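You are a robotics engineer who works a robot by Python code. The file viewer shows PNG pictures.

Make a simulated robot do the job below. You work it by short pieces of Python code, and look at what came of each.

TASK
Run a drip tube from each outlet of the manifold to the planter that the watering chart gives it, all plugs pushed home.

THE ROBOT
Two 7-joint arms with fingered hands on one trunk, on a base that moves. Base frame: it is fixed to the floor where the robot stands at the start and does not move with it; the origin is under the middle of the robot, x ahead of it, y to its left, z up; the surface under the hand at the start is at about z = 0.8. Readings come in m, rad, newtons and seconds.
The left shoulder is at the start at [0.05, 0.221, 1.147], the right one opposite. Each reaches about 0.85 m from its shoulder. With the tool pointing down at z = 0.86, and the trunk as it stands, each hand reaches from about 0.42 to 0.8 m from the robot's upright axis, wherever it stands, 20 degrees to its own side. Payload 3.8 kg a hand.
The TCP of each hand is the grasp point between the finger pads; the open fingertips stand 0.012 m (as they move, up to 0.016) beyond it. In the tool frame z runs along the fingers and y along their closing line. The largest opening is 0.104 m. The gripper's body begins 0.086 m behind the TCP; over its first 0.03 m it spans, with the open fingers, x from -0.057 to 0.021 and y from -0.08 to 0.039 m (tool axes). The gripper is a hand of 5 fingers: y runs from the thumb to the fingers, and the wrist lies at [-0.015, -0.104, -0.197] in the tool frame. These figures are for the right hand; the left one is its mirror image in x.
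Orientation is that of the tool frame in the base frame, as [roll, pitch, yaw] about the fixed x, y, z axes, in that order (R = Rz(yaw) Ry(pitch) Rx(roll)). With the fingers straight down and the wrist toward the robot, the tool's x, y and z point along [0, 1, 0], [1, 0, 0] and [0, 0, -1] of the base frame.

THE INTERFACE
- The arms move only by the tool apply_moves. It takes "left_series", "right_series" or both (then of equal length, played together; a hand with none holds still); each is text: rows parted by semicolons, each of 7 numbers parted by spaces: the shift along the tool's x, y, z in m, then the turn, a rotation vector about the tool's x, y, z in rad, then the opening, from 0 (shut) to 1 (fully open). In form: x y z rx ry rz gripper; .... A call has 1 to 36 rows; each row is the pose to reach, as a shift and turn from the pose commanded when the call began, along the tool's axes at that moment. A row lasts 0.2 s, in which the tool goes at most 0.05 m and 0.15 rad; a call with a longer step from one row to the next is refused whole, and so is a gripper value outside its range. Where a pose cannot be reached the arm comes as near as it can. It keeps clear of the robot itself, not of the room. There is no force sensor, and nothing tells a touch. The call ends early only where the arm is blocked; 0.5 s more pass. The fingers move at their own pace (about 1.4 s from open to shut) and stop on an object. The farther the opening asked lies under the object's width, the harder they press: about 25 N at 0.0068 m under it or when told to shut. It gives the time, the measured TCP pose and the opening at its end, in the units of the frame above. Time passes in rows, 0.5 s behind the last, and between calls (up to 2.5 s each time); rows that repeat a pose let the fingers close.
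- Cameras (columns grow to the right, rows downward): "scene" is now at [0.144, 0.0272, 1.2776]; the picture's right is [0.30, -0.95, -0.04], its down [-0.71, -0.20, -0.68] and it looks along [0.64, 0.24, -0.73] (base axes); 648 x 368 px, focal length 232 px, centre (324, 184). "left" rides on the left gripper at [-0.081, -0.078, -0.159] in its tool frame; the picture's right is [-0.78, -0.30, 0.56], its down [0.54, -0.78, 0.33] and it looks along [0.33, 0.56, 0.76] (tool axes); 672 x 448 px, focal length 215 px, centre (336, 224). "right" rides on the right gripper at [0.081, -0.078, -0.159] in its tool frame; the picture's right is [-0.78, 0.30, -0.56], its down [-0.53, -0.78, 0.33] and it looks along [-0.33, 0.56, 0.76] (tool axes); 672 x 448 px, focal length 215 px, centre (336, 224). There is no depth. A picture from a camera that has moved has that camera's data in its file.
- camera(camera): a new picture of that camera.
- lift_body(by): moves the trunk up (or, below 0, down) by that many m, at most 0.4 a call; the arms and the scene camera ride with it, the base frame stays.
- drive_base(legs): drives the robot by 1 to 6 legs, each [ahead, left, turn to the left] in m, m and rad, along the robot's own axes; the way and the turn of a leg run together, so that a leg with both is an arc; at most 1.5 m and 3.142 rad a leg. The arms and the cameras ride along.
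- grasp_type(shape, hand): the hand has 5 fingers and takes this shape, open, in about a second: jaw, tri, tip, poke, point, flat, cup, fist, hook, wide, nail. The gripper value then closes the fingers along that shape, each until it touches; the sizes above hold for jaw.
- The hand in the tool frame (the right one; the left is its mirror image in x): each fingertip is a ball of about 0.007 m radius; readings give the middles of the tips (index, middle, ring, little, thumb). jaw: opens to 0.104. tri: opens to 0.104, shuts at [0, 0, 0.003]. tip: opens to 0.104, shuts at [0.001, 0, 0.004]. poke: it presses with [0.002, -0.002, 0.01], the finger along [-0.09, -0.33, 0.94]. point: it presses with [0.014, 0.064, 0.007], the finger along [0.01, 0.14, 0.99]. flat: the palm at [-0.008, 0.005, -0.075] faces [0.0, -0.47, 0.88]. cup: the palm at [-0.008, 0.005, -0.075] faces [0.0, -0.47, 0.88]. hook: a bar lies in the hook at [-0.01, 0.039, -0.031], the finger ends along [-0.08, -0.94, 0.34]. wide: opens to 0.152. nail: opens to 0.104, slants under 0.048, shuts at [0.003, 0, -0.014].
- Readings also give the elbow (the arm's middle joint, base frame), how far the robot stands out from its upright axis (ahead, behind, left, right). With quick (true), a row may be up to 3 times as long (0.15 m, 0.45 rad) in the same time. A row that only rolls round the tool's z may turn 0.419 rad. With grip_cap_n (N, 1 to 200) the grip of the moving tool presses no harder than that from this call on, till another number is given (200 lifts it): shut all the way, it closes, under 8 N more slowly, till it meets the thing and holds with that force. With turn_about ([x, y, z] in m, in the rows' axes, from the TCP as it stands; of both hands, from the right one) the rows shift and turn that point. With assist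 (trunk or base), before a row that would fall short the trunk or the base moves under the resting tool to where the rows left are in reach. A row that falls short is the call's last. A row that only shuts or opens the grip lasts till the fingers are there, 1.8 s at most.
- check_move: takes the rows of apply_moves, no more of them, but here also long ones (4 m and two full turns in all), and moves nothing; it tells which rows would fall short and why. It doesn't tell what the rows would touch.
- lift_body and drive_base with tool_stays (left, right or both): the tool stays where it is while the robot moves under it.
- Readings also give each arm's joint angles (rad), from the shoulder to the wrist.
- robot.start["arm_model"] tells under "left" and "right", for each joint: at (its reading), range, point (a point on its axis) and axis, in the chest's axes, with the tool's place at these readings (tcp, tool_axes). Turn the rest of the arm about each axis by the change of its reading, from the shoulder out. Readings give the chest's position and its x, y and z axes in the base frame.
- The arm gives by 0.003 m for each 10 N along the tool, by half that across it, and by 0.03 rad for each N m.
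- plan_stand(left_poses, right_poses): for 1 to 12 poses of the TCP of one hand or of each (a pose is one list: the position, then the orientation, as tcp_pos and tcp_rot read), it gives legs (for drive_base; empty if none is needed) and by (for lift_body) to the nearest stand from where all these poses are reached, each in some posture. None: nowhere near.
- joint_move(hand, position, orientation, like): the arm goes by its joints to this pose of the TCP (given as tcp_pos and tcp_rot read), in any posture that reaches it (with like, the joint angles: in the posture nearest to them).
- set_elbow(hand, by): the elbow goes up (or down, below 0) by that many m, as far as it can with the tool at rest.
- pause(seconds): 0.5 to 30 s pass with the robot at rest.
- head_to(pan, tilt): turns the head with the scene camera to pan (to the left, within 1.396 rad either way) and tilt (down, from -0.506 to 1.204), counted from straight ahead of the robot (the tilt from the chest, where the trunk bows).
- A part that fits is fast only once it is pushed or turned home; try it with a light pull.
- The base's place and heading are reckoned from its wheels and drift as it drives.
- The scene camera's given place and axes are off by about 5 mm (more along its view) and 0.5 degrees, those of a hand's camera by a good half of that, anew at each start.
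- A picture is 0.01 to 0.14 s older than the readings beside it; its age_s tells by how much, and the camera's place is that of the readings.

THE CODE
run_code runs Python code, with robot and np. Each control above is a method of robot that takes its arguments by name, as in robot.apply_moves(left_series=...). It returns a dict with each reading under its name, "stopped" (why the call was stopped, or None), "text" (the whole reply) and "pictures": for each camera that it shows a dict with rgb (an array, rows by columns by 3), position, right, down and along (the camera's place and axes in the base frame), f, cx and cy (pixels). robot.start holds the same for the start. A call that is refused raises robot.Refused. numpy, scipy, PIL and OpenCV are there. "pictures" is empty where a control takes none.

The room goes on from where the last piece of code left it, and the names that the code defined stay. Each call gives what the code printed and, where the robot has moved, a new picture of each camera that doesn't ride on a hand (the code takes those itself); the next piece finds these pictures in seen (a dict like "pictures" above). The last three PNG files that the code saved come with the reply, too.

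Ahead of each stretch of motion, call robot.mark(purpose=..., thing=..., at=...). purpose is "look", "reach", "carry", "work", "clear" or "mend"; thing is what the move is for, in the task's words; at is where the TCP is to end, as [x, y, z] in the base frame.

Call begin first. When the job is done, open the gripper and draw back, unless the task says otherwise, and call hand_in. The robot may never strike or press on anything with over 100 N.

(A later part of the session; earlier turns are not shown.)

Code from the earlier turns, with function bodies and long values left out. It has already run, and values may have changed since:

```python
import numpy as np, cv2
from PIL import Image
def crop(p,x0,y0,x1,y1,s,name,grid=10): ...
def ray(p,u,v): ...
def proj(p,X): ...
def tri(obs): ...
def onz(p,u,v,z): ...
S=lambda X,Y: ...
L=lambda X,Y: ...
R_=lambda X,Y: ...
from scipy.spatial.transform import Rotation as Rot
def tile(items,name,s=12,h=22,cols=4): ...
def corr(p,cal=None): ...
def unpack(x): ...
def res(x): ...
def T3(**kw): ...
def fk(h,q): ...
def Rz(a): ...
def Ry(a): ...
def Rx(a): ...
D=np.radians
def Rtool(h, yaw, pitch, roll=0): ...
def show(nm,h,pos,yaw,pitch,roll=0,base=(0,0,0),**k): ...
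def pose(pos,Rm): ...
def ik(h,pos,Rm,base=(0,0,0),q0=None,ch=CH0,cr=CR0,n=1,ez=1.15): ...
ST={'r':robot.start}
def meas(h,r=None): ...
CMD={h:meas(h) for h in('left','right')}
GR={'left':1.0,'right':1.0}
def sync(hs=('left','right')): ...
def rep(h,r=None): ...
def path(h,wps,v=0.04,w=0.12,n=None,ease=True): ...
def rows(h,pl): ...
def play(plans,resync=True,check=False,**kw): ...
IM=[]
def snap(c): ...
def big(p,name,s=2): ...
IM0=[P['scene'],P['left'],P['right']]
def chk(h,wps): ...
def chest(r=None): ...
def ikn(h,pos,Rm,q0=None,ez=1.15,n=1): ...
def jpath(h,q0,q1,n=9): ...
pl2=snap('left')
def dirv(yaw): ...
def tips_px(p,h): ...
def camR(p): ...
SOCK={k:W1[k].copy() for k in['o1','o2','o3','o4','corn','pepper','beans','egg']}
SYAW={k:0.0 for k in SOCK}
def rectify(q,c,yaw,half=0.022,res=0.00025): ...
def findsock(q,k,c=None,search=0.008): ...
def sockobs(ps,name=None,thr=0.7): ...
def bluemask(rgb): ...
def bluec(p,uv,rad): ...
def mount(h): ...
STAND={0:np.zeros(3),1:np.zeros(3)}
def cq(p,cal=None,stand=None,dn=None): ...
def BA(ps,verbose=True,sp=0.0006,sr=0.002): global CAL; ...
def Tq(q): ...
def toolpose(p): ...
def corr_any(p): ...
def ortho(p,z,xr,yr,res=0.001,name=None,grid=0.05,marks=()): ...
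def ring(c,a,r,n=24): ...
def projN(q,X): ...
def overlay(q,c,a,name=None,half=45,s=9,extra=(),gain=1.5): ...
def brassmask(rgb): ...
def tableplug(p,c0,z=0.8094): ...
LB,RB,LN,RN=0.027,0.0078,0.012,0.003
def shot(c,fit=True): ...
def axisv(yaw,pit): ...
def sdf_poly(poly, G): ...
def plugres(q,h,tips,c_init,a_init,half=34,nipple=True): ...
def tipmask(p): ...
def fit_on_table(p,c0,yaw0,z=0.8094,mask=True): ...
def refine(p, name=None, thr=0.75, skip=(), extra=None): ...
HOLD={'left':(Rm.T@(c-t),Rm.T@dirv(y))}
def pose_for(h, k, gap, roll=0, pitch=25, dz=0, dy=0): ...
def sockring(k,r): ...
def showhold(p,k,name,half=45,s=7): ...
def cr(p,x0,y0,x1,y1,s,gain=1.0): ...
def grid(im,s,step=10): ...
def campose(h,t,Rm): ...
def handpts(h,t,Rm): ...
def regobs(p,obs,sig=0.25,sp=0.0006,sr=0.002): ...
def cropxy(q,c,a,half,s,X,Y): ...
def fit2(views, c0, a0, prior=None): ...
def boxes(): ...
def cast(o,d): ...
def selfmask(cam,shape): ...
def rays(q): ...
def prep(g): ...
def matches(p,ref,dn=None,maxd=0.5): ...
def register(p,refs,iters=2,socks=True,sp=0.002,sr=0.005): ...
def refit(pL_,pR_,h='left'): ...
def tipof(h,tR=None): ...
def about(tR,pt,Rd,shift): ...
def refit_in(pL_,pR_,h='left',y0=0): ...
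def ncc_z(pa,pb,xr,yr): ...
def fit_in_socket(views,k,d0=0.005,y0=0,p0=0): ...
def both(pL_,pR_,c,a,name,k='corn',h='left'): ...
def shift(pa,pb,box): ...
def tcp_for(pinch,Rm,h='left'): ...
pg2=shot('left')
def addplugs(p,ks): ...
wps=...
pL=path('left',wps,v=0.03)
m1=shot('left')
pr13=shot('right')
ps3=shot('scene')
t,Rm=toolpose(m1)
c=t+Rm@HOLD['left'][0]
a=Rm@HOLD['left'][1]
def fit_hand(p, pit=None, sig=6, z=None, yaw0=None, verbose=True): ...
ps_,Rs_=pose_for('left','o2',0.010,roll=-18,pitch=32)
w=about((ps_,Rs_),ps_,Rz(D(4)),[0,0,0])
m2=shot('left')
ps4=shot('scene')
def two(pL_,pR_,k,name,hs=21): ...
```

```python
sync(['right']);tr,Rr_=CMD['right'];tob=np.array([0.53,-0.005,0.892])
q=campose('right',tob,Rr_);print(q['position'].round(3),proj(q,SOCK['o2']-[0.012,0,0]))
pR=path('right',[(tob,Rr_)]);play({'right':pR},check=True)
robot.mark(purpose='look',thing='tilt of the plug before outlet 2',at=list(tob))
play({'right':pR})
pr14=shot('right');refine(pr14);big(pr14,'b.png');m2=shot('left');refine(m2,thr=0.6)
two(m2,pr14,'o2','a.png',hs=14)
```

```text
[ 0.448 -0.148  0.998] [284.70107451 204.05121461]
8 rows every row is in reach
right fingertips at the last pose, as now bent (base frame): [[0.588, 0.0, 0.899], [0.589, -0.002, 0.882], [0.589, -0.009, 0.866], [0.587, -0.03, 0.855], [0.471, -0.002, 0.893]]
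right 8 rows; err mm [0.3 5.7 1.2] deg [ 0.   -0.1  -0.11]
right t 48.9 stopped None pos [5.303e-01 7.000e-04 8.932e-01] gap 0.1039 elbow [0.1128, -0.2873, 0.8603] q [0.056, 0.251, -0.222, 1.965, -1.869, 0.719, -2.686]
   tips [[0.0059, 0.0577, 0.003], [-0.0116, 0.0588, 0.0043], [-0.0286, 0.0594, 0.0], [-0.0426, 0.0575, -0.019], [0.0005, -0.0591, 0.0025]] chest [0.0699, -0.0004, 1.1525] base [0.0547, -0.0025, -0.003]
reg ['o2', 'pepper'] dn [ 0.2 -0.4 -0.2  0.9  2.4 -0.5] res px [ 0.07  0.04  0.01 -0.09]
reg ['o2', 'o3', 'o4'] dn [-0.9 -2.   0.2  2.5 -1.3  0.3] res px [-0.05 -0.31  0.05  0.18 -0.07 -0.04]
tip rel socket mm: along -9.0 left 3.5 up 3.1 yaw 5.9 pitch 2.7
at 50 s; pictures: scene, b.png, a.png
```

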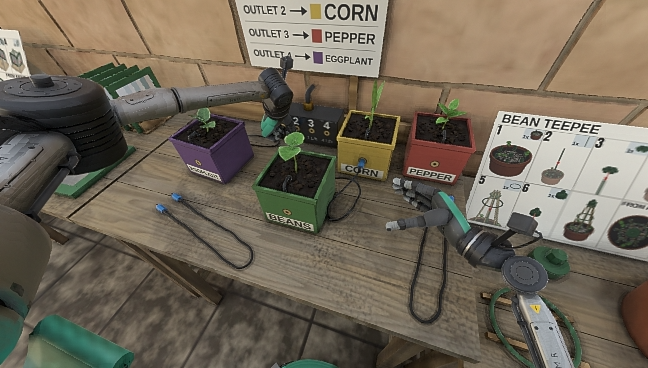

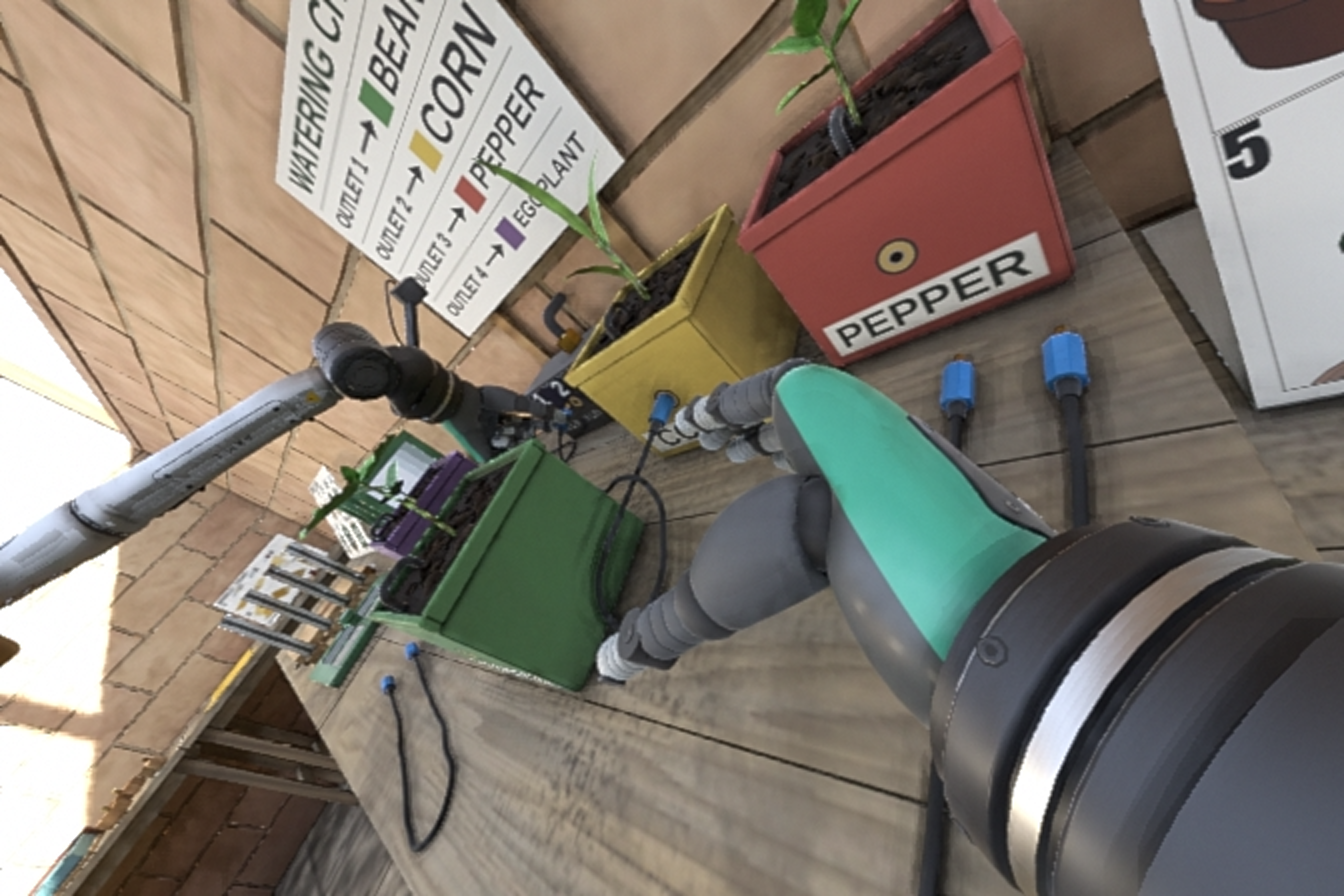

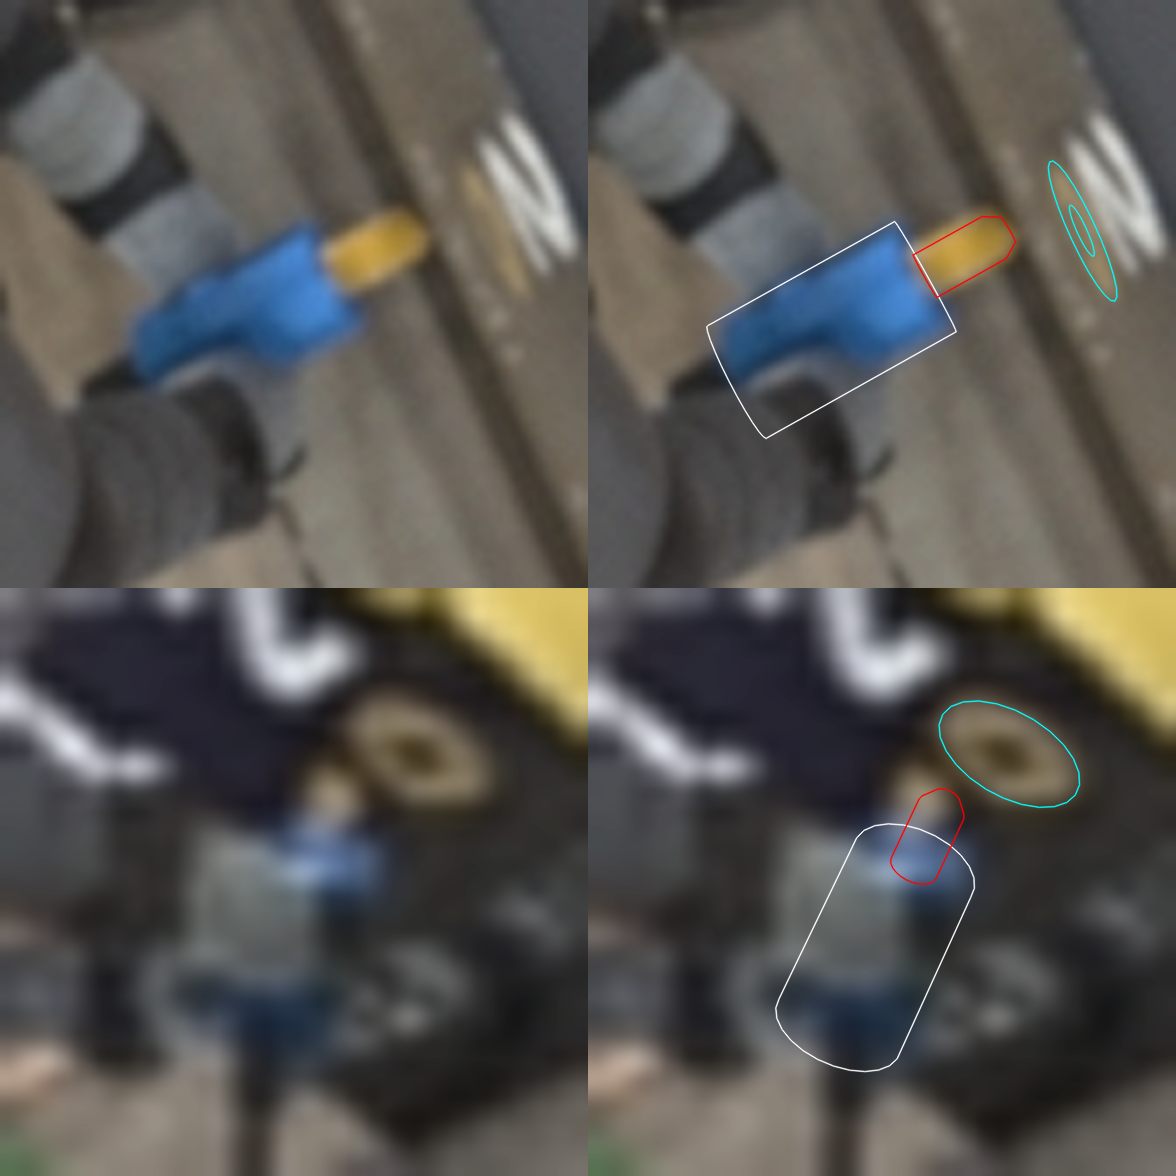

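```python
def fit_side(pH,pS,nip,rear,hs=14,sg=0.3):
    # nip / rear: crop coordinates (of two()) of the nipple's middle and the body's rear in the side picture
    h=pH['cam'];t,Rm=toolpose(pH);c=t+Rm@HOLD[h][0];a=Rm@HOLD[h][1];qs=cq(pS);s=294//hs
    un=cropxy(qs,c,a,hs,s,nip[0],nip[1]-588);ur=cropxy(qs,c,a,hs,s,rear[0],rear[1]-588) if rear else None
    def pri(x):
        aa=axisv(x[3],x[4]);r=list((proj(qs,x[:3]+aa*(LB/2+0.007))-un)/sg)
        if rear:r+=list((proj(qs,x[:3]-aa*(LB/2-0.002))-ur)/(2*sg))
        return np.array(r)
    cc,aa,cost=fit2([(cq(pH),h,tipmask(pH),34,True)],c,a,prior=pri)
    HOLD[h]=(Rm.T@(cc-t),Rm.T@aa);print('hold',HOLD[h][0].round(4),HOLD[h][1].round(3),'cost %.1f'%cost)
fit_side(m2,pr14,(331,795),(268,1025));two(m2,pr14,'o2','a.png',hs=14)
```

```text
hold [-0.0027 -0.0044  0.0041] [-0.956  0.124  0.264] cost 15.1
tip rel socket mm: along -9.2 left 3.6 up 6.4 yaw 7.1 pitch 7.9
at 50 s; pictures: a.png
```

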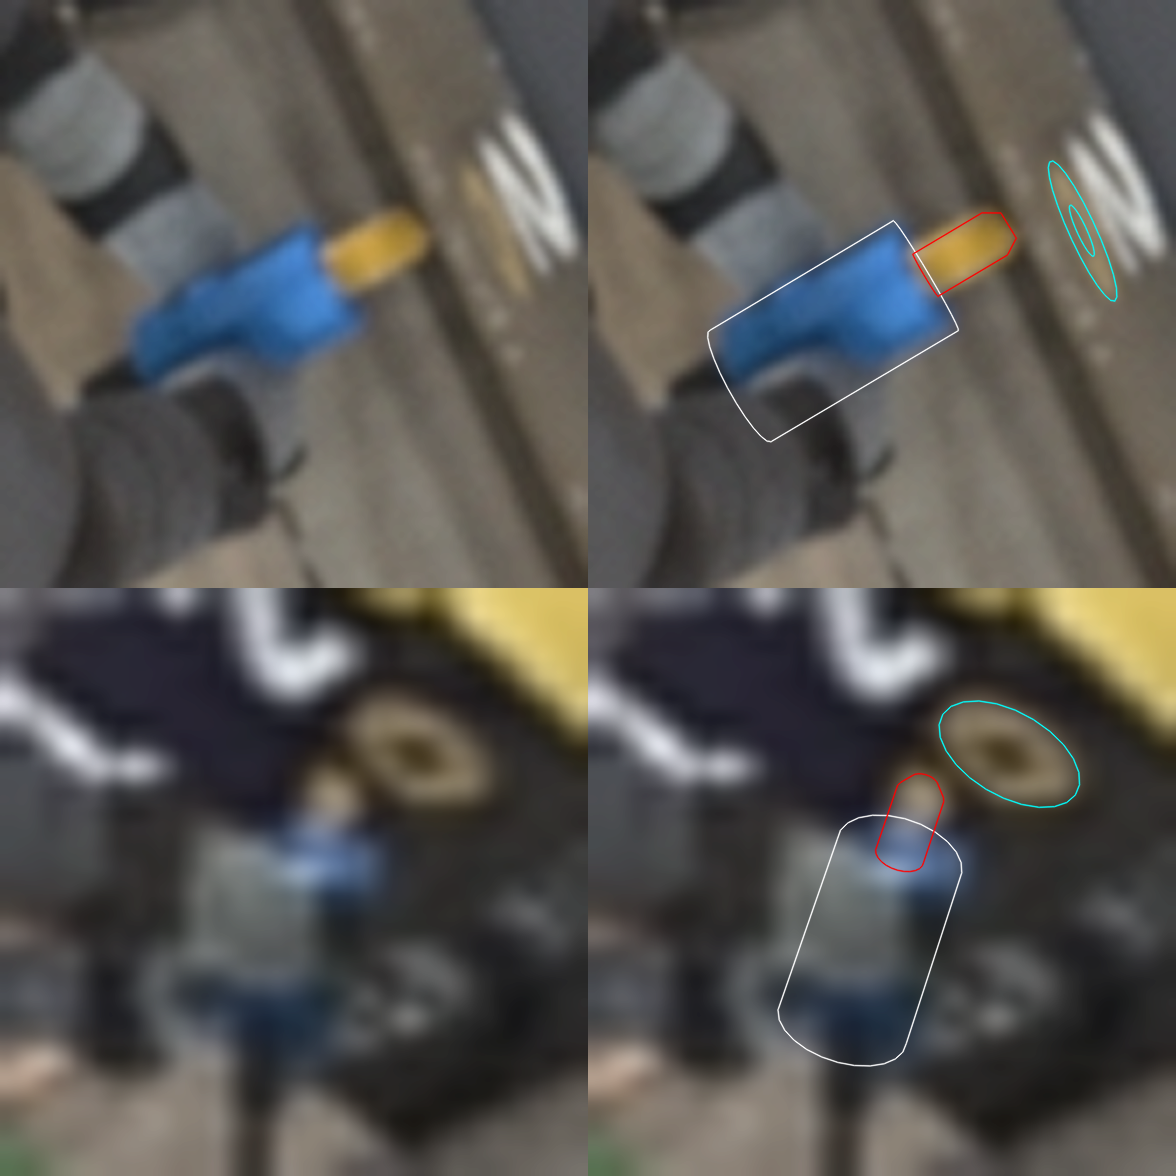

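```python
def aim(p,k,gap,pit=None,yaw=None,dy=0,dz=0):
    # tool pose that puts the tip on the socket axis at 'gap', with the plug at the given pitch / yaw
    h=p['cam'];t,Rm=toolpose(p);a=Rm@HOLD[h][1];tip=tipof(h,(t,Rm))
    y0=np.degrees(np.arctan2(a[1],a[0]));p0=np.degrees(np.arcsin(a[2]))
    a1=axisv(y0 if yaw is None else SYAW[k]+yaw,p0 if pit is None else pit);ax=np.cross(a,a1)
    Rd=Rot.from_rotvec(ax/max(np.linalg.norm(ax),1e-9)*np.arcsin(np.linalg.norm(ax))).as_matrix()
    return about((t,Rm),tip,Rd,SOCK[k]-dirv(SYAW[k])*gap+[0,dy,dz]-tip)
CMD['left']=toolpose(m2)
robot.mark(purpose='work',thing='push the plug into outlet 2',at=list(aim(m2,'o2',-LN,4,2)[0]))
play({'left':path('left',[aim(m2,'o2',0.0025,4,2)],n=3)},resync=False)
m3=shot('left');register(m3,[m2]);fit_hand(m3,sig=2);pr15=shot('right');pr15['dn']=pr14['dn'].copy();two(m3,pr15,'o2','a.png',hs=14)
```

```text
left 3 rows; err mm [ 0.4 -2.9 -1.5] deg [-0.29 -0.14  0.08]
left t 50.9 stopped None pos [0.7466 0.3289 0.8535] gap 0.0065 elbow [0.3465, 0.3942, 1.1298] q [1.655, 0.721, -1.765, 1.115, -1.967, 1.164, -0.965]
   tips [[-0.0008, 0.01, 0.004], [0.0082, -0.0019, -0.0587], [0.0241, -0.0049, -0.0662], [0.0372, -0.0044, -0.0698], [-0.0004, -0.0131, 0.0028]] chest [0.07, -0.0005, 1.1525] base [0.0547, -0.0025, -0.003]
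register [284] med px 0.74 dn [-1.4 -1.3  0.8  1.4  2.5  0.5]
hold [-0.0029 -0.0045  0.0043] [-0.949  0.186  0.254] cost 15.3
tip rel socket mm: along -1.9 left 1.1 up -1.4 yaw 5.7 pitch 3.5
at 53 s; pictures: scene, a.png
```

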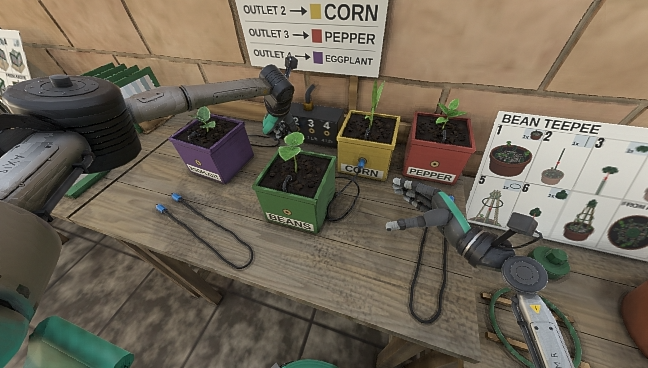

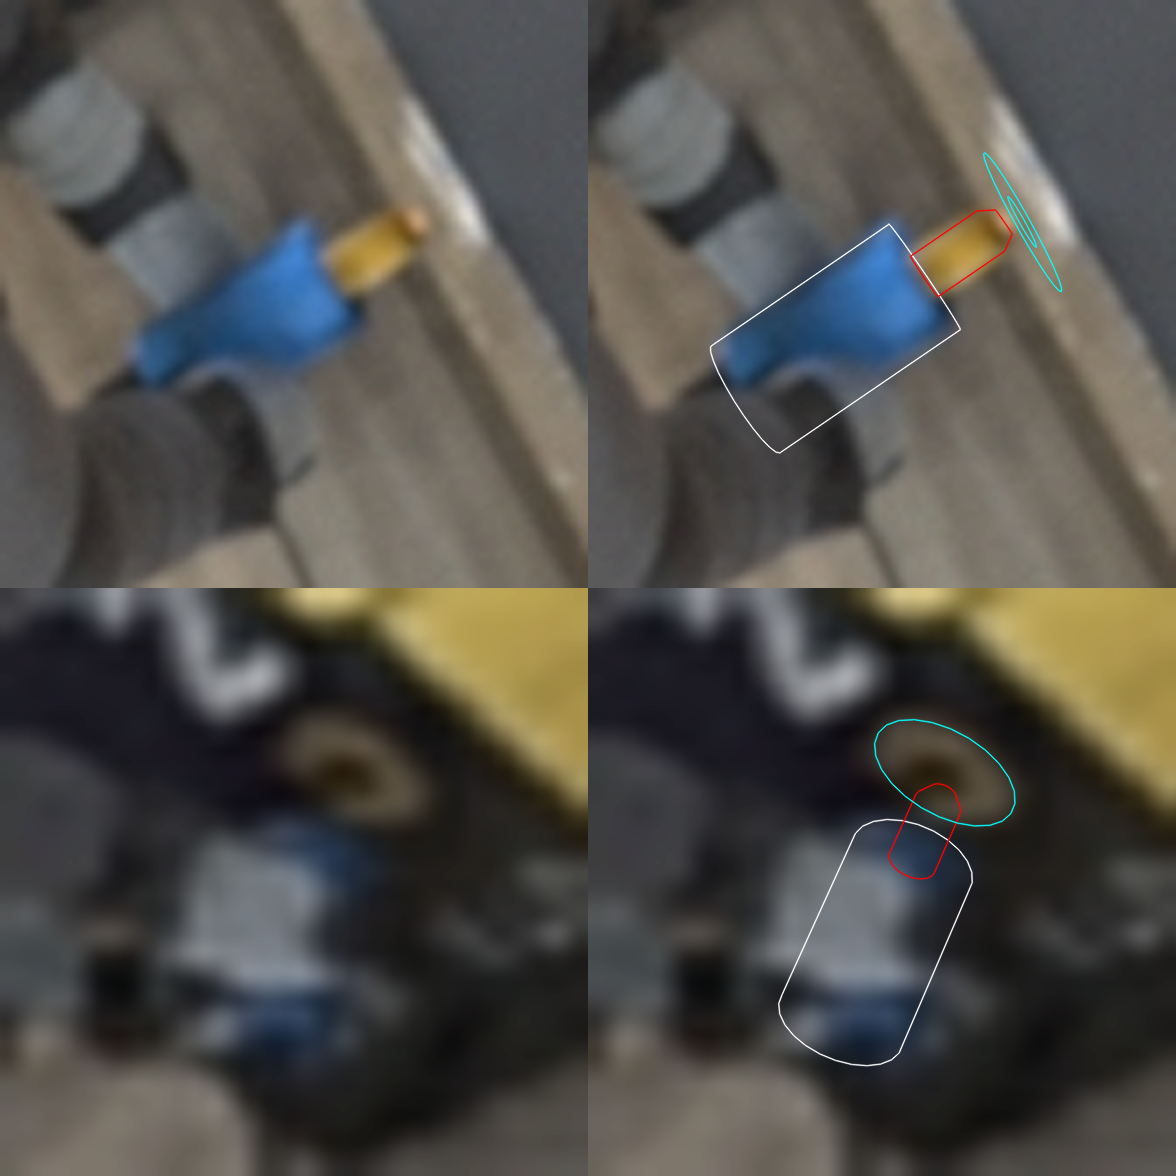

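```python
t,Rm=CMD['left']
pL=[(t+d,Rm,0.0) for d in np.array([[0.002,-0.0008,0.0003],[0.005,-0.0005,0.0008],[0.0075,0.0,0.0015]])]
play({'left':pL},resync=False)
m4=shot('left');register(m4,[m3]);pr16=shot('right');pr16['dn']=pr14['dn'].copy();two(m4,pr16,'o2','a.png',hs=14)
```

```text
left 3 rows; err mm [-1.4 -1.3 -1.8] deg [-0.24  0.09  0.27]
left t 57.0 stopped None pos [0.7523 0.3305 0.8547] gap 0.0069 elbow [0.3518, 0.3868, 1.1254] q [1.651, 0.7, -1.759, 1.073, -1.955, 1.164, -0.99]
   tips [[-0.003, 0.0091, 0.0041], [0.0082, -0.0019, -0.0587], [0.0241, -0.0049, -0.0662], [0.0372, -0.0044, -0.0698], [0.0009, -0.0098, 0.0018]] chest [0.0695, -0.0002, 1.1525] base [0.0546, -0.0025, -0.003]
register [270] med px 0.33 dn [-1.6 -1.9  1.7  0.7 -0.3 -0.1]
tip rel socket mm: along 2.4 left 3.2 up -0.6 yaw 5.8 pitch 3.2
at 59 s; pictures: scene, a.png
```

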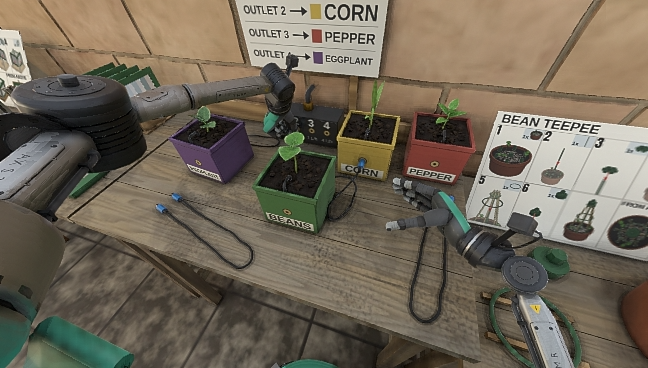

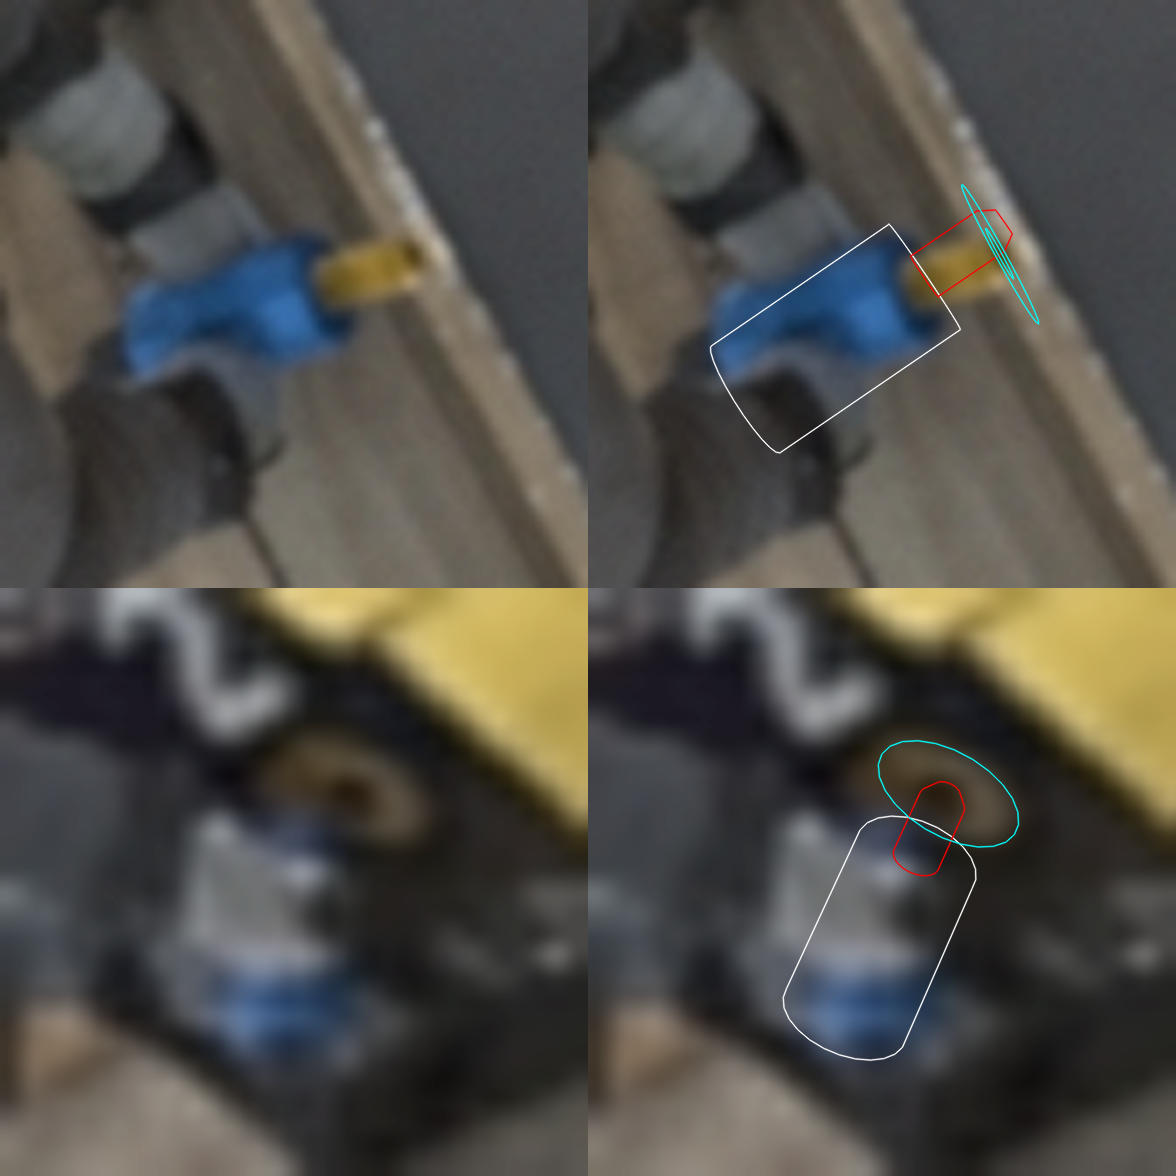

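```python
m4=shot('left');register(m4,[m3]);pr16=shot('right');refine(pr16,skip=('o2',));print(pr16['dn'],pr14['dn']);pr16['dn']=pr14['dn'].copy()
Hprev=HOLD['left'];two(m4,pr16,'o2','b.png',hs=14)
t,Rm=toolpose(m4);c=t+Rm@HOLD['left'][0];a=Rm@HOLD['left'][1]
print(cropxy(cq(pr16),c,a,14,21,350,797-588),proj(cq(pr16),SOCK['o2']))
Image.fromarray(cr(pr16,268,190,298,225,24,2.5)).save('c.png')
```

```text
register [267] med px 0.32 dn [-1.1 -1.2  0.6  2.4  1.6  1.5]
reg ['pepper'] dn [ 0.3 -0.3 -0.3  1.4  1.5 -0.1] res px [ 0.06 -0.06]
[ 3.23787405e-04 -3.40878227e-04 -3.18159310e-04  1.42167435e-03
  1.47410907e-03 -7.84071793e-05] [ 0.00023655 -0.000399   -0.00018677  0.00094388  0.00238513 -0.00054361]
tip rel socket mm: along 3.1 left 1.3 up 0.2 yaw 5.6 pitch 3.3
[288.66666667 199.95238095] [288.14344501 200.8116915 ]
at 59 s; pictures: b.png, c.png
```

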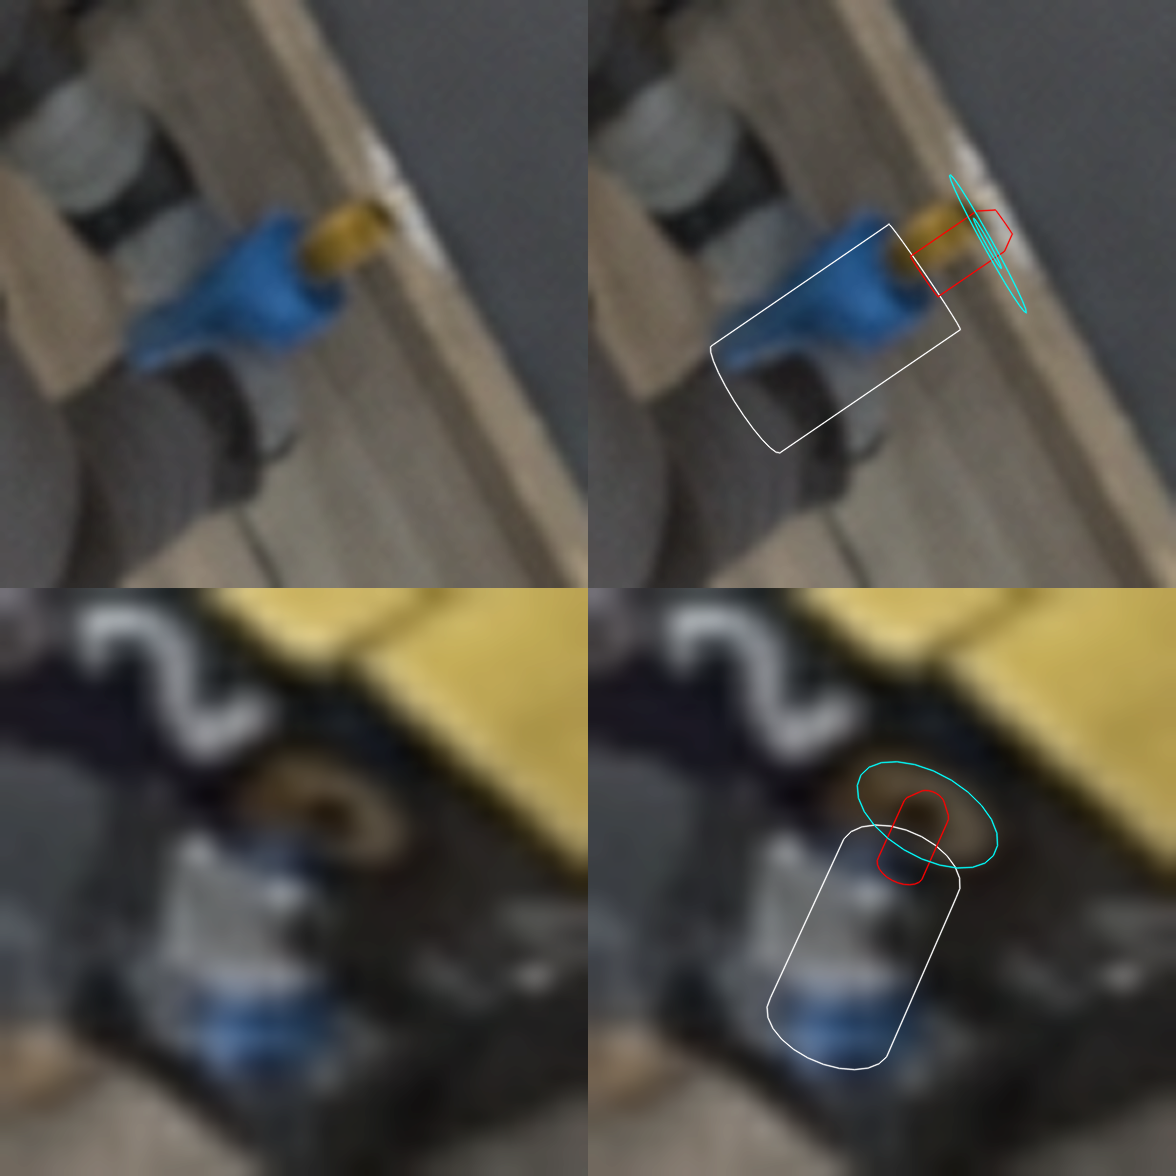

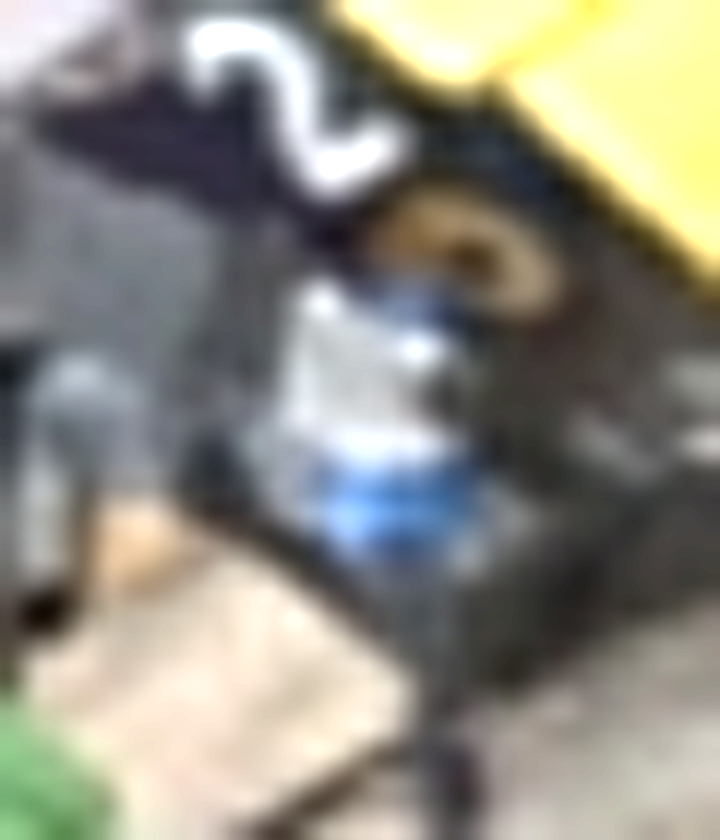

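```python
t,Rm=CMD['left']
robot.mark(purpose='mend',thing='slide the plug tip down into outlet 2',at=list(t+[0.002,-0.0035,-0.008]))
pL=[(t+d,Rm,0.0) for d in np.array([[-0.002,-0.001,-0.002],[-0.002,-0.003,-0.007],[-0.0005,-0.0035,-0.0088],[0.0015,-0.0035,-0.0085]])]
play({'left':pL},resync=False)
m5=snap('left');pr17=snap('right')
for p in(m5,pr17):p['stand']=1;p['obs']={}
register(m5,[m4]);pr17['dn']=pr14['dn'].copy();two(m5,pr17,'o2','a.png',hs=14)
Image.fromarray(cr(pr17,268,190,298,225,24,2.5)).save('c.png')
```

```text
left 4 rows; err mm [-1.8 -1.8  0.5] deg [-0.13 -0.02  0.26]
left t 60.1 stopped None pos [0.7534 0.3265 0.8485] gap 0.0051 elbow [0.3536, 0.3826, 1.1197] q [1.635, 0.681, -1.763, 1.054, -1.96, 1.152, -0.981]
   tips [[-0.0006, 0.0106, 0.005], [0.0082, -0.0019, -0.0587], [0.0241, -0.0049, -0.0662], [0.0372, -0.005, -0.0709], [-0.0077, -0.0081, 0.0025]] chest [0.0694, -0.0003, 1.1525] base [0.0547, -0.0025, -0.003]
register [256] med px 0.45 dn [-0.3 -0.3 -0.2  2.1  5.8 -0.2]
tip rel socket mm: along 4.3 left -1.8 up -9.4 yaw 5.8 pitch 3.4
at 60 s; pictures: scene, a.png, c.png
```

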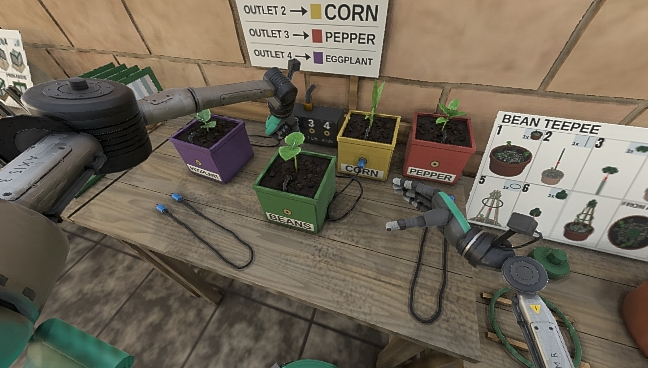

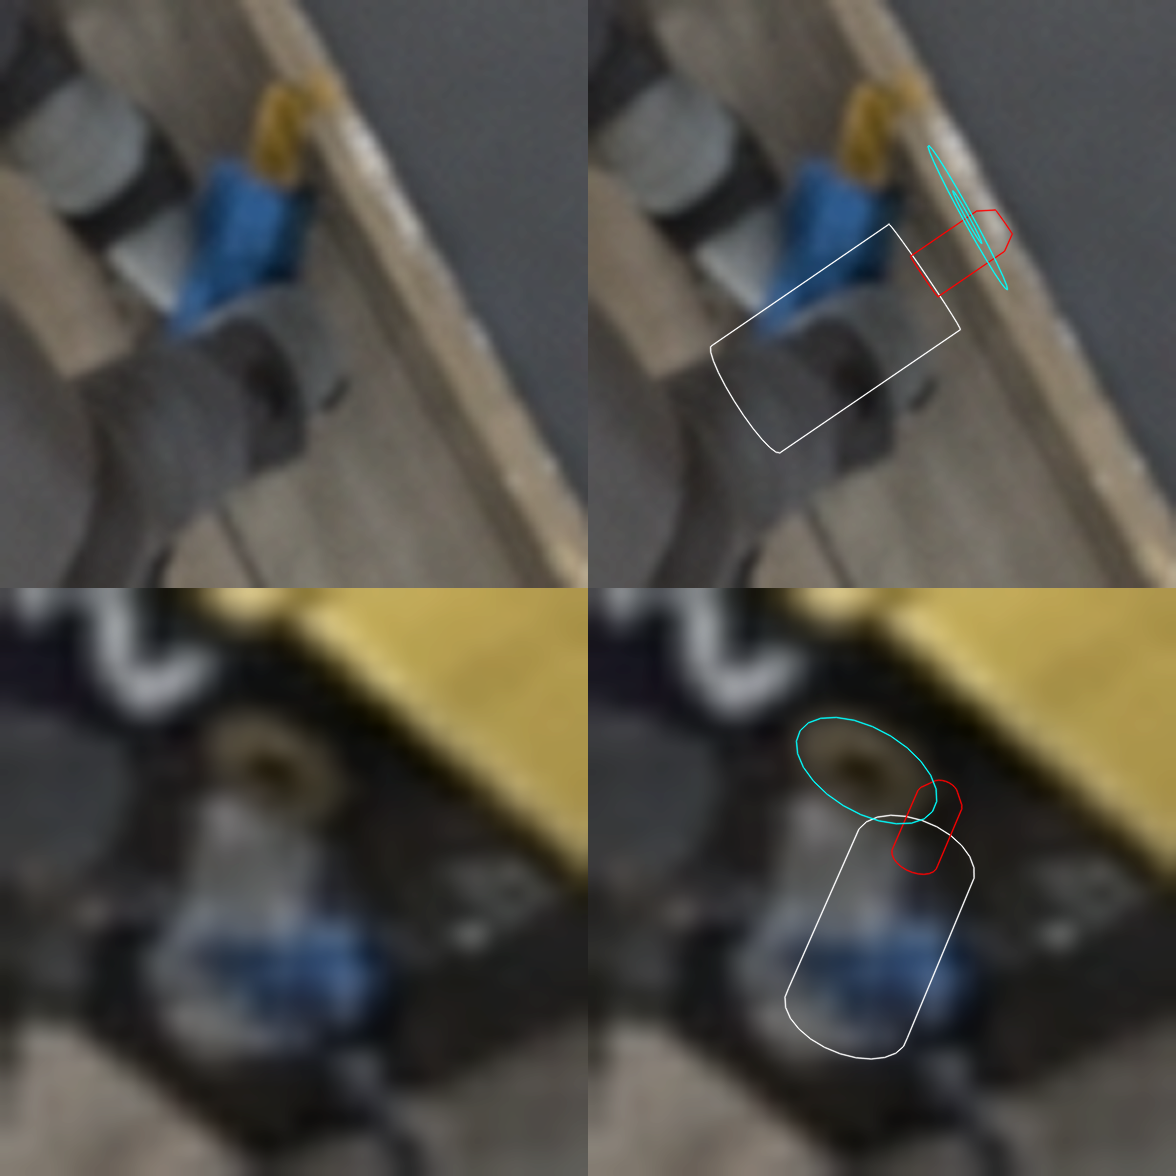

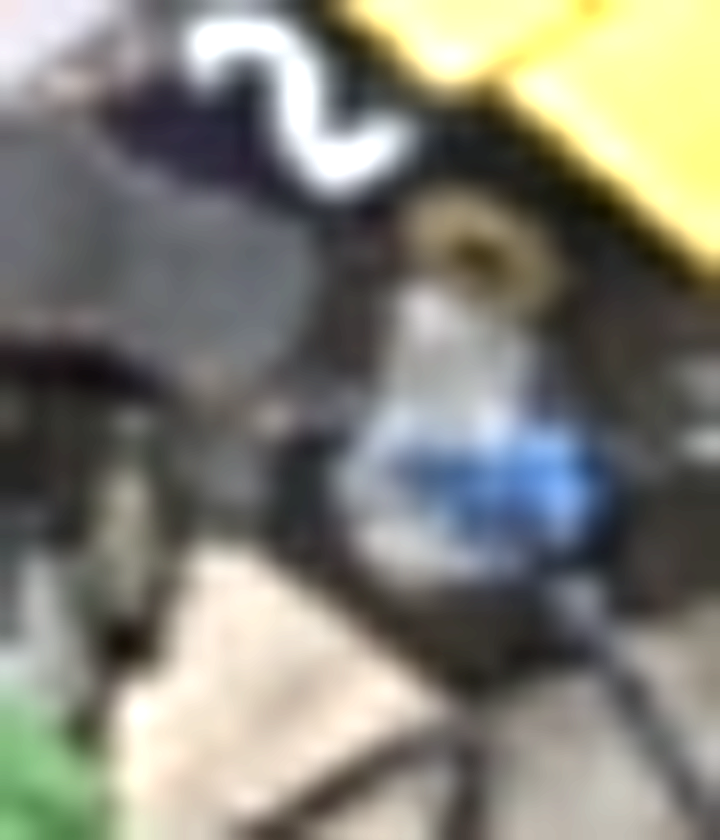

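```python
t,Rm=CMD['left'];Rd=Rtool('left',-12,16,-5);td=np.array([0.708,0.335,0.8165])
robot.mark(purpose='mend',thing='lay the twisted plug down before the manifold',at=list(td))
pL=path('left',[(t+[-0.02,0.002,-0.004],Rm),(td+[0,0,0.008],Rd),(td,Rd)],v=0.014,w=0.06)
pL+=[(td,Rd,0.3)]
play({'left':pL},check=True);play({'left':pL},resync=False)
m6=shot('left');refine(m6);big(m6,'a.png')
```

```text
10 rows every row is in reach
left fingertips at the last pose, as now bent (base frame): [[0.713, 0.341, 0.811], [0.685, 0.34, 0.871], [0.667, 0.342, 0.873], [0.654, 0.344, 0.875], [0.713, 0.322, 0.817]]
left 10 rows; err mm [-0.4 -2.  -0.8] deg [-0.29 -0.11 -0.14]
left t 63.4 stopped None pos [0.7076 0.333  0.8157] gap 0.0331 elbow [0.3448, 0.3969, 1.1271] q [1.646, 0.745, -1.88, 1.292, -2.166, 1.246, -0.908]
   tips [[-0.0007, 0.0239, 0.0041], [0.0083, -0.0036, -0.047], [0.0248, -0.007, -0.057], [0.0369, -0.008, -0.0637], [0.0005, -0.0231, 0.004]] chest [0.07, -0.0005, 1.1525] base [0.0547, -0.0025, -0.003]
reg ['o1', 'o2', 'o3', 'o4'] dn [-0.6 -0.1  1.1 -0.3 -1.6 -1. ] res px [-0.08  0.02  0.07  0.13 -0.08 -0.07  0.03 -0.04]
at 63 s; pictures: scene, a.png
```

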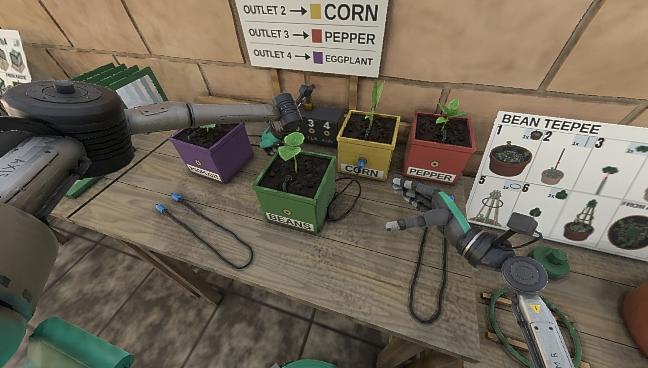

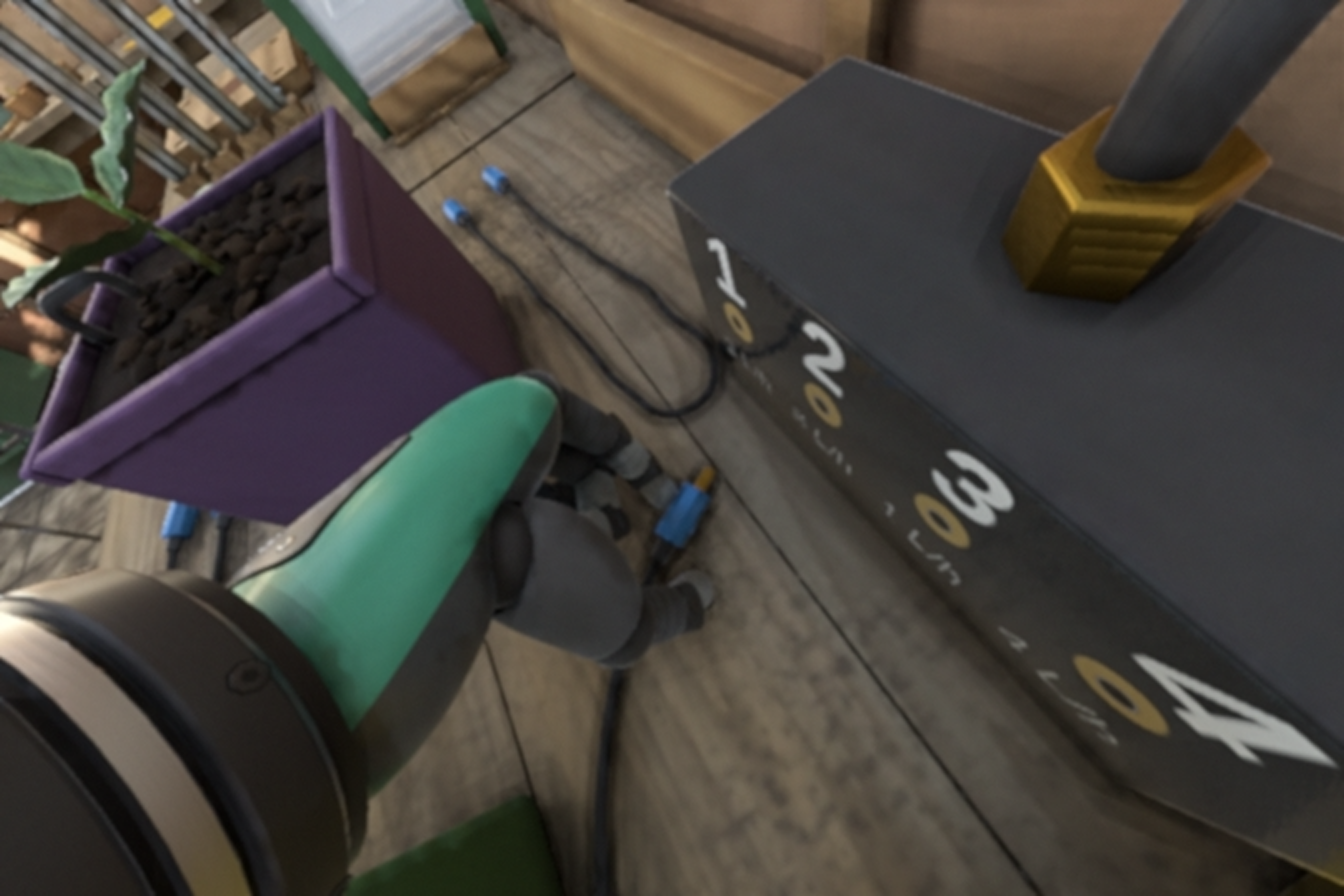

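```python
print('frame stack top',tri([(cq(IM0[0]),252/2,113/2),(cq(IM[3]),222/2,172/2),(cq(pl2),192/2,162/2)]))
print('frame front top',tri([(cq(IM0[0]),322/2,128/2),(cq(IM[3]),280/2,178/2),(cq(pl2),243/2,167/2)]))
print('rack top',tri([(cq(IM0[0]),62/2,155/2),(cq(IM[3]),18/2,250/2)]))
print('D plugs',[tri([(cq(m1),a/2,b/2),(cq(m6),c/2,d/2)]) for a,b,c,d in[(520,92,455,212),(574,78,494,179)]],[onz(cq(m1),a/2,b/2,0.809).round(4) for a,b in[(520,92),(574,78)]])
cB,yB,_=tableplug(m6,onz(cq(m6),683/2,515/2,0.809),z=0.809);print(cB,yB)
qR=[1.75,0.3,-2.0,1.3,-2.1,1.3,-0.7];c_,C_=chest();ch=c_-[0.055,-0.0025,0]
for b in[(0.11,0.45,0)]:
    k=dict(q0=qR,ch=ch,cr=C_,ez=1.15)
    show('B2','right',[cB[0],cB[1],.812],38,6,0,b,**k)
    for ro in(0,20):show('o2','right',[.76,.327,.858],0,14,ro,b,**k)
    show('o2 push','right',[.762,.327,.853],0,25,10,b,**k)
    show('o3','right',[.76,.277,.858],0,14,10,b,**k)
    show('C2','right',[.643,-.139,.812],-5,6,0,b,**k);show('pep','right',[.695,-.086,.866],0,14,0,b,**k)
```

```text
frame stack top (array([0.83212453, 1.08712262, 0.97599834]), [array([0.5, 1.2]), array([ 0.8, -0.5]), array([-1.9, -1. ])])
frame front top (array([0.84165338, 0.93201231, 0.9665267 ]), [array([-0.5, -1.5]), array([0.3, 1. ]), array([0.9, 0.8])])
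rack top (array([0.55629651, 1.14633197, 1.0035942 ]), [array([0.4, 0.6]), array([-0.7, -0.6])])
D plugs [(array([0.69273497, 0.68728076, 0.80778617]), [array([-0.2,  0.1]), array([ 0.1, -0.1])]), (array([0.73594631, 0.69103654, 0.80909127]), [array([ 0., -0.]), array([-0.,  0.])])] [array([0.6931, 0.6855, 0.809 ]), array([0.7359, 0.6912, 0.809 ])]
[0.7126597 0.3423713 0.809    ] 22.97630038211407
B2 right (0.11, 0.45, 0) err 0.000 q [ 1.76  0.33 -2.06  1.43 -2.09  1.36 -0.92] elbow [0.45 0.16 1.15] wrist [0.62 0.4  1.01]
o2 right (0.11, 0.45, 0) err 0.000 q [ 1.76  0.09 -2.04  0.95 -1.84  1.58 -0.6 ] elbow [0.46 0.23 1.15] wrist [0.7  0.43 1.05]
o2 right (0.11, 0.45, 0) err 0.000 q [ 1.75  0.34 -1.88  1.14 -1.77  1.4  -0.6 ] elbow [0.45 0.16 1.15] wrist [0.7  0.36 1.07]
o2 push right (0.11, 0.45, 0) err 0.000 q [ 1.76  0.29 -1.97  1.24 -1.98  1.44 -0.33] elbow [0.45 0.17 1.15] wrist [0.66 0.4  1.04]
o3 right (0.11, 0.45, 0) err 0.000 q [ 1.76  0.36 -1.92  1.15 -1.88  1.49 -0.63] elbow [0.45 0.15 1.15] wrist [0.7  0.35 1.06]
C2 right (0.11, 0.45, 0) err 0.000 q [ 1.76  1.12 -2.08  1.22 -2.08  1.23 -1.12] elbow [ 0.32 -0.02  1.14] wrist [ 0.62 -0.03  1.01]
pep right (0.11, 0.45, 0) err 0.000 q [ 1.77  1.11 -1.92  1.34 -2.19  1.28 -1.07] elbow [ 0.32 -0.02  1.15] wrist [0.63 0.02 1.05]
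at 63 s; pictures: none, as the robot has not moved
```

```python
sync();t,Rm=CMD['left'];tr,Rr_=CMD['right']
Rpk=Rtool('left',-105,0)
pL=path('left',[(t+[-0.002,0.002,0.04],Rm),([0.70,0.345,0.96],Rtool('left',-22,12)),([0.62,0.38,1.08],Rtool('left',-65,5)),([0.52,0.40,1.11],Rpk)])
RB2=Rtool('right',38,6)
pR=path('right',[([0.52,-0.06,0.98],Rx(D(55))@Rtool('right',75,0)),([0.60,-0.11,1.10],RB2,0.5)],n=len(pL))
play({'left':pL,'right':pR},check=True)
robot.mark(purpose='clear',thing='both hands up from the planters before the step left',at=[0.52,0.40,1.11])
play({'left':pL,'right':pR})
```

```text
18 rows left hand would fall short: row 18 (row 18: joint 7 at its end (1 is at the shoulder); short by 0.006 m and 0.035 rad; another posture of the arm reaches the last pose; with assist the robot looks for a place from which the rows are in reach)
left fingertips at the last pose, as now bent (base frame): [[0.543, 0.392, 1.107], [0.52, 0.408, 1.159], [0.521, 0.424, 1.167], [0.523, 0.436, 1.174], [0.498, 0.404, 1.108]]
right fingertips at the last pose, as now bent (base frame): [[0.64, -0.156, 1.098], [0.628, -0.167, 1.095], [0.614, -0.178, 1.097], [0.6, -0.187, 1.115], [0.564, -0.068, 1.099]]
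left 18 rows; err mm [ 5.9 -5.  -0.2] deg [-0.21  0.32  1.89]
left t 67.5 stopped None pos [0.5259 0.395  1.1098] gap 0.0331 elbow [0.1455, 0.5113, 1.1631] q [2.248, 1.545, -1.63, 1.873, -1.487, 1.381, -3.012]
   tips [[-0.0007, 0.0239, 0.0041], [0.0096, -0.0043, -0.0468], [0.0244, -0.0071, -0.0562], [0.0361, -0.0083, -0.0619], [0.0005, -0.0231, 0.004]] chest [0.0708, -0.0006, 1.1502] base [0.0547, -0.0026, -0.003]
right 18 rows; err mm [ 1.  -3.1  0.2] deg [ 0.23  0.23 -0.04]
right t 67.5 stopped None pos [ 0.601  -0.1131  1.1002] gap 0.0517 elbow [0.3665, -0.3386, 1.2099] q [1.944, 0.515, -1.412, 1.681, -1.995, 2.009, -1.216]
   tips [[0.0065, 0.0317, 0.0045], [-0.0115, 0.0331, 0.004], [-0.0273, 0.0331, -0.0002], [-0.0422, 0.0342, -0.0117], [-0.0007, -0.034, 0.0027]] chest [0.0708, -0.0006, 1.1502] base [0.0547, -0.0026, -0.003]
at 68 s; pictures: scene
```

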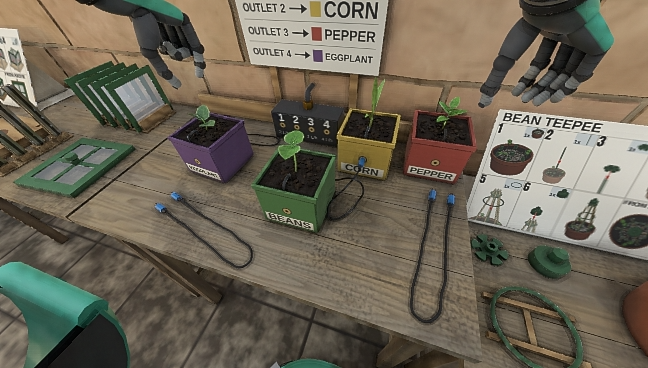

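```python
robot.mark(purpose='reach',thing='second plug of the corn tube, before the manifold',at=[0.712,0.343,0.812])
ST['r']=robot.grasp_type(shape='tri',hand='right');GR['right']=1.0;rep('right')
ST['r']=robot.drive_base(legs=[[0.055,0.45,0]]);print(ST['r']['stopped']);
ST['r']=robot.head_to(pan=-0.35,tilt=0.688);sync();rep('right');rep('left')
cur_stand=2;STAND[2]=STAND[1].copy()
s2=shot('scene');r2=shot('right');l2=shot('left');big(s2,'a.png');big(r2,'b.png');big(l2,'c.png')
```

```text
right t 68.4 stopped None pos [ 0.6005 -0.1132  1.1001] gap 0.1015 elbow [0.3685, -0.3404, 1.2104] q [1.941, 0.517, -1.412, 1.682, -1.997, 2.009, -1.216]
   tips [[0.0087, 0.0572, 0.0026], [-0.0088, 0.0587, 0.0044], [-0.025, -0.0071, -0.0527], [-0.0355, -0.0086, -0.0552], [0.0, -0.0588, 0.0019]] chest [0.0704, 0.0, 1.1505] base [0.0547, -0.0025, -0.003]
None
right t 72.9 stopped None pos [0.6562 0.3337 1.1002] gap 0.1003 elbow [0.4287, 0.1045, 1.2097] q [1.943, 0.517, -1.412, 1.681, -1.997, 2.009, -1.22]
   tips [[0.0087, 0.0572, 0.0026], [-0.0087, 0.0587, 0.0032], [-0.0246, -0.0074, -0.0557], [-0.036, -0.0092, -0.062], [0.0, -0.0588, 0.0019]] chest [0.1253, 0.4418, 1.1501] base [0.1126, 0.4406, 0.006]
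left t 72.9 stopped None pos [0.5761 0.8405 1.1115] gap 0.0331 elbow [0.1934, 0.9543, 1.1634] q [2.246, 1.545, -1.63, 1.873, -1.487, 1.381, -3.009]
   tips [[-0.0007, 0.0239, 0.0041], [0.0096, -0.0043, -0.0468], [0.0244, -0.0071, -0.0562], [0.0361, -0.0083, -0.0619], [0.0005, -0.0231, 0.004]] chest [0.1253, 0.4418, 1.1501] base [0.1126, 0.4406, 0.006]
at 73 s; pictures: scene, a.png, b.png, c.png
```

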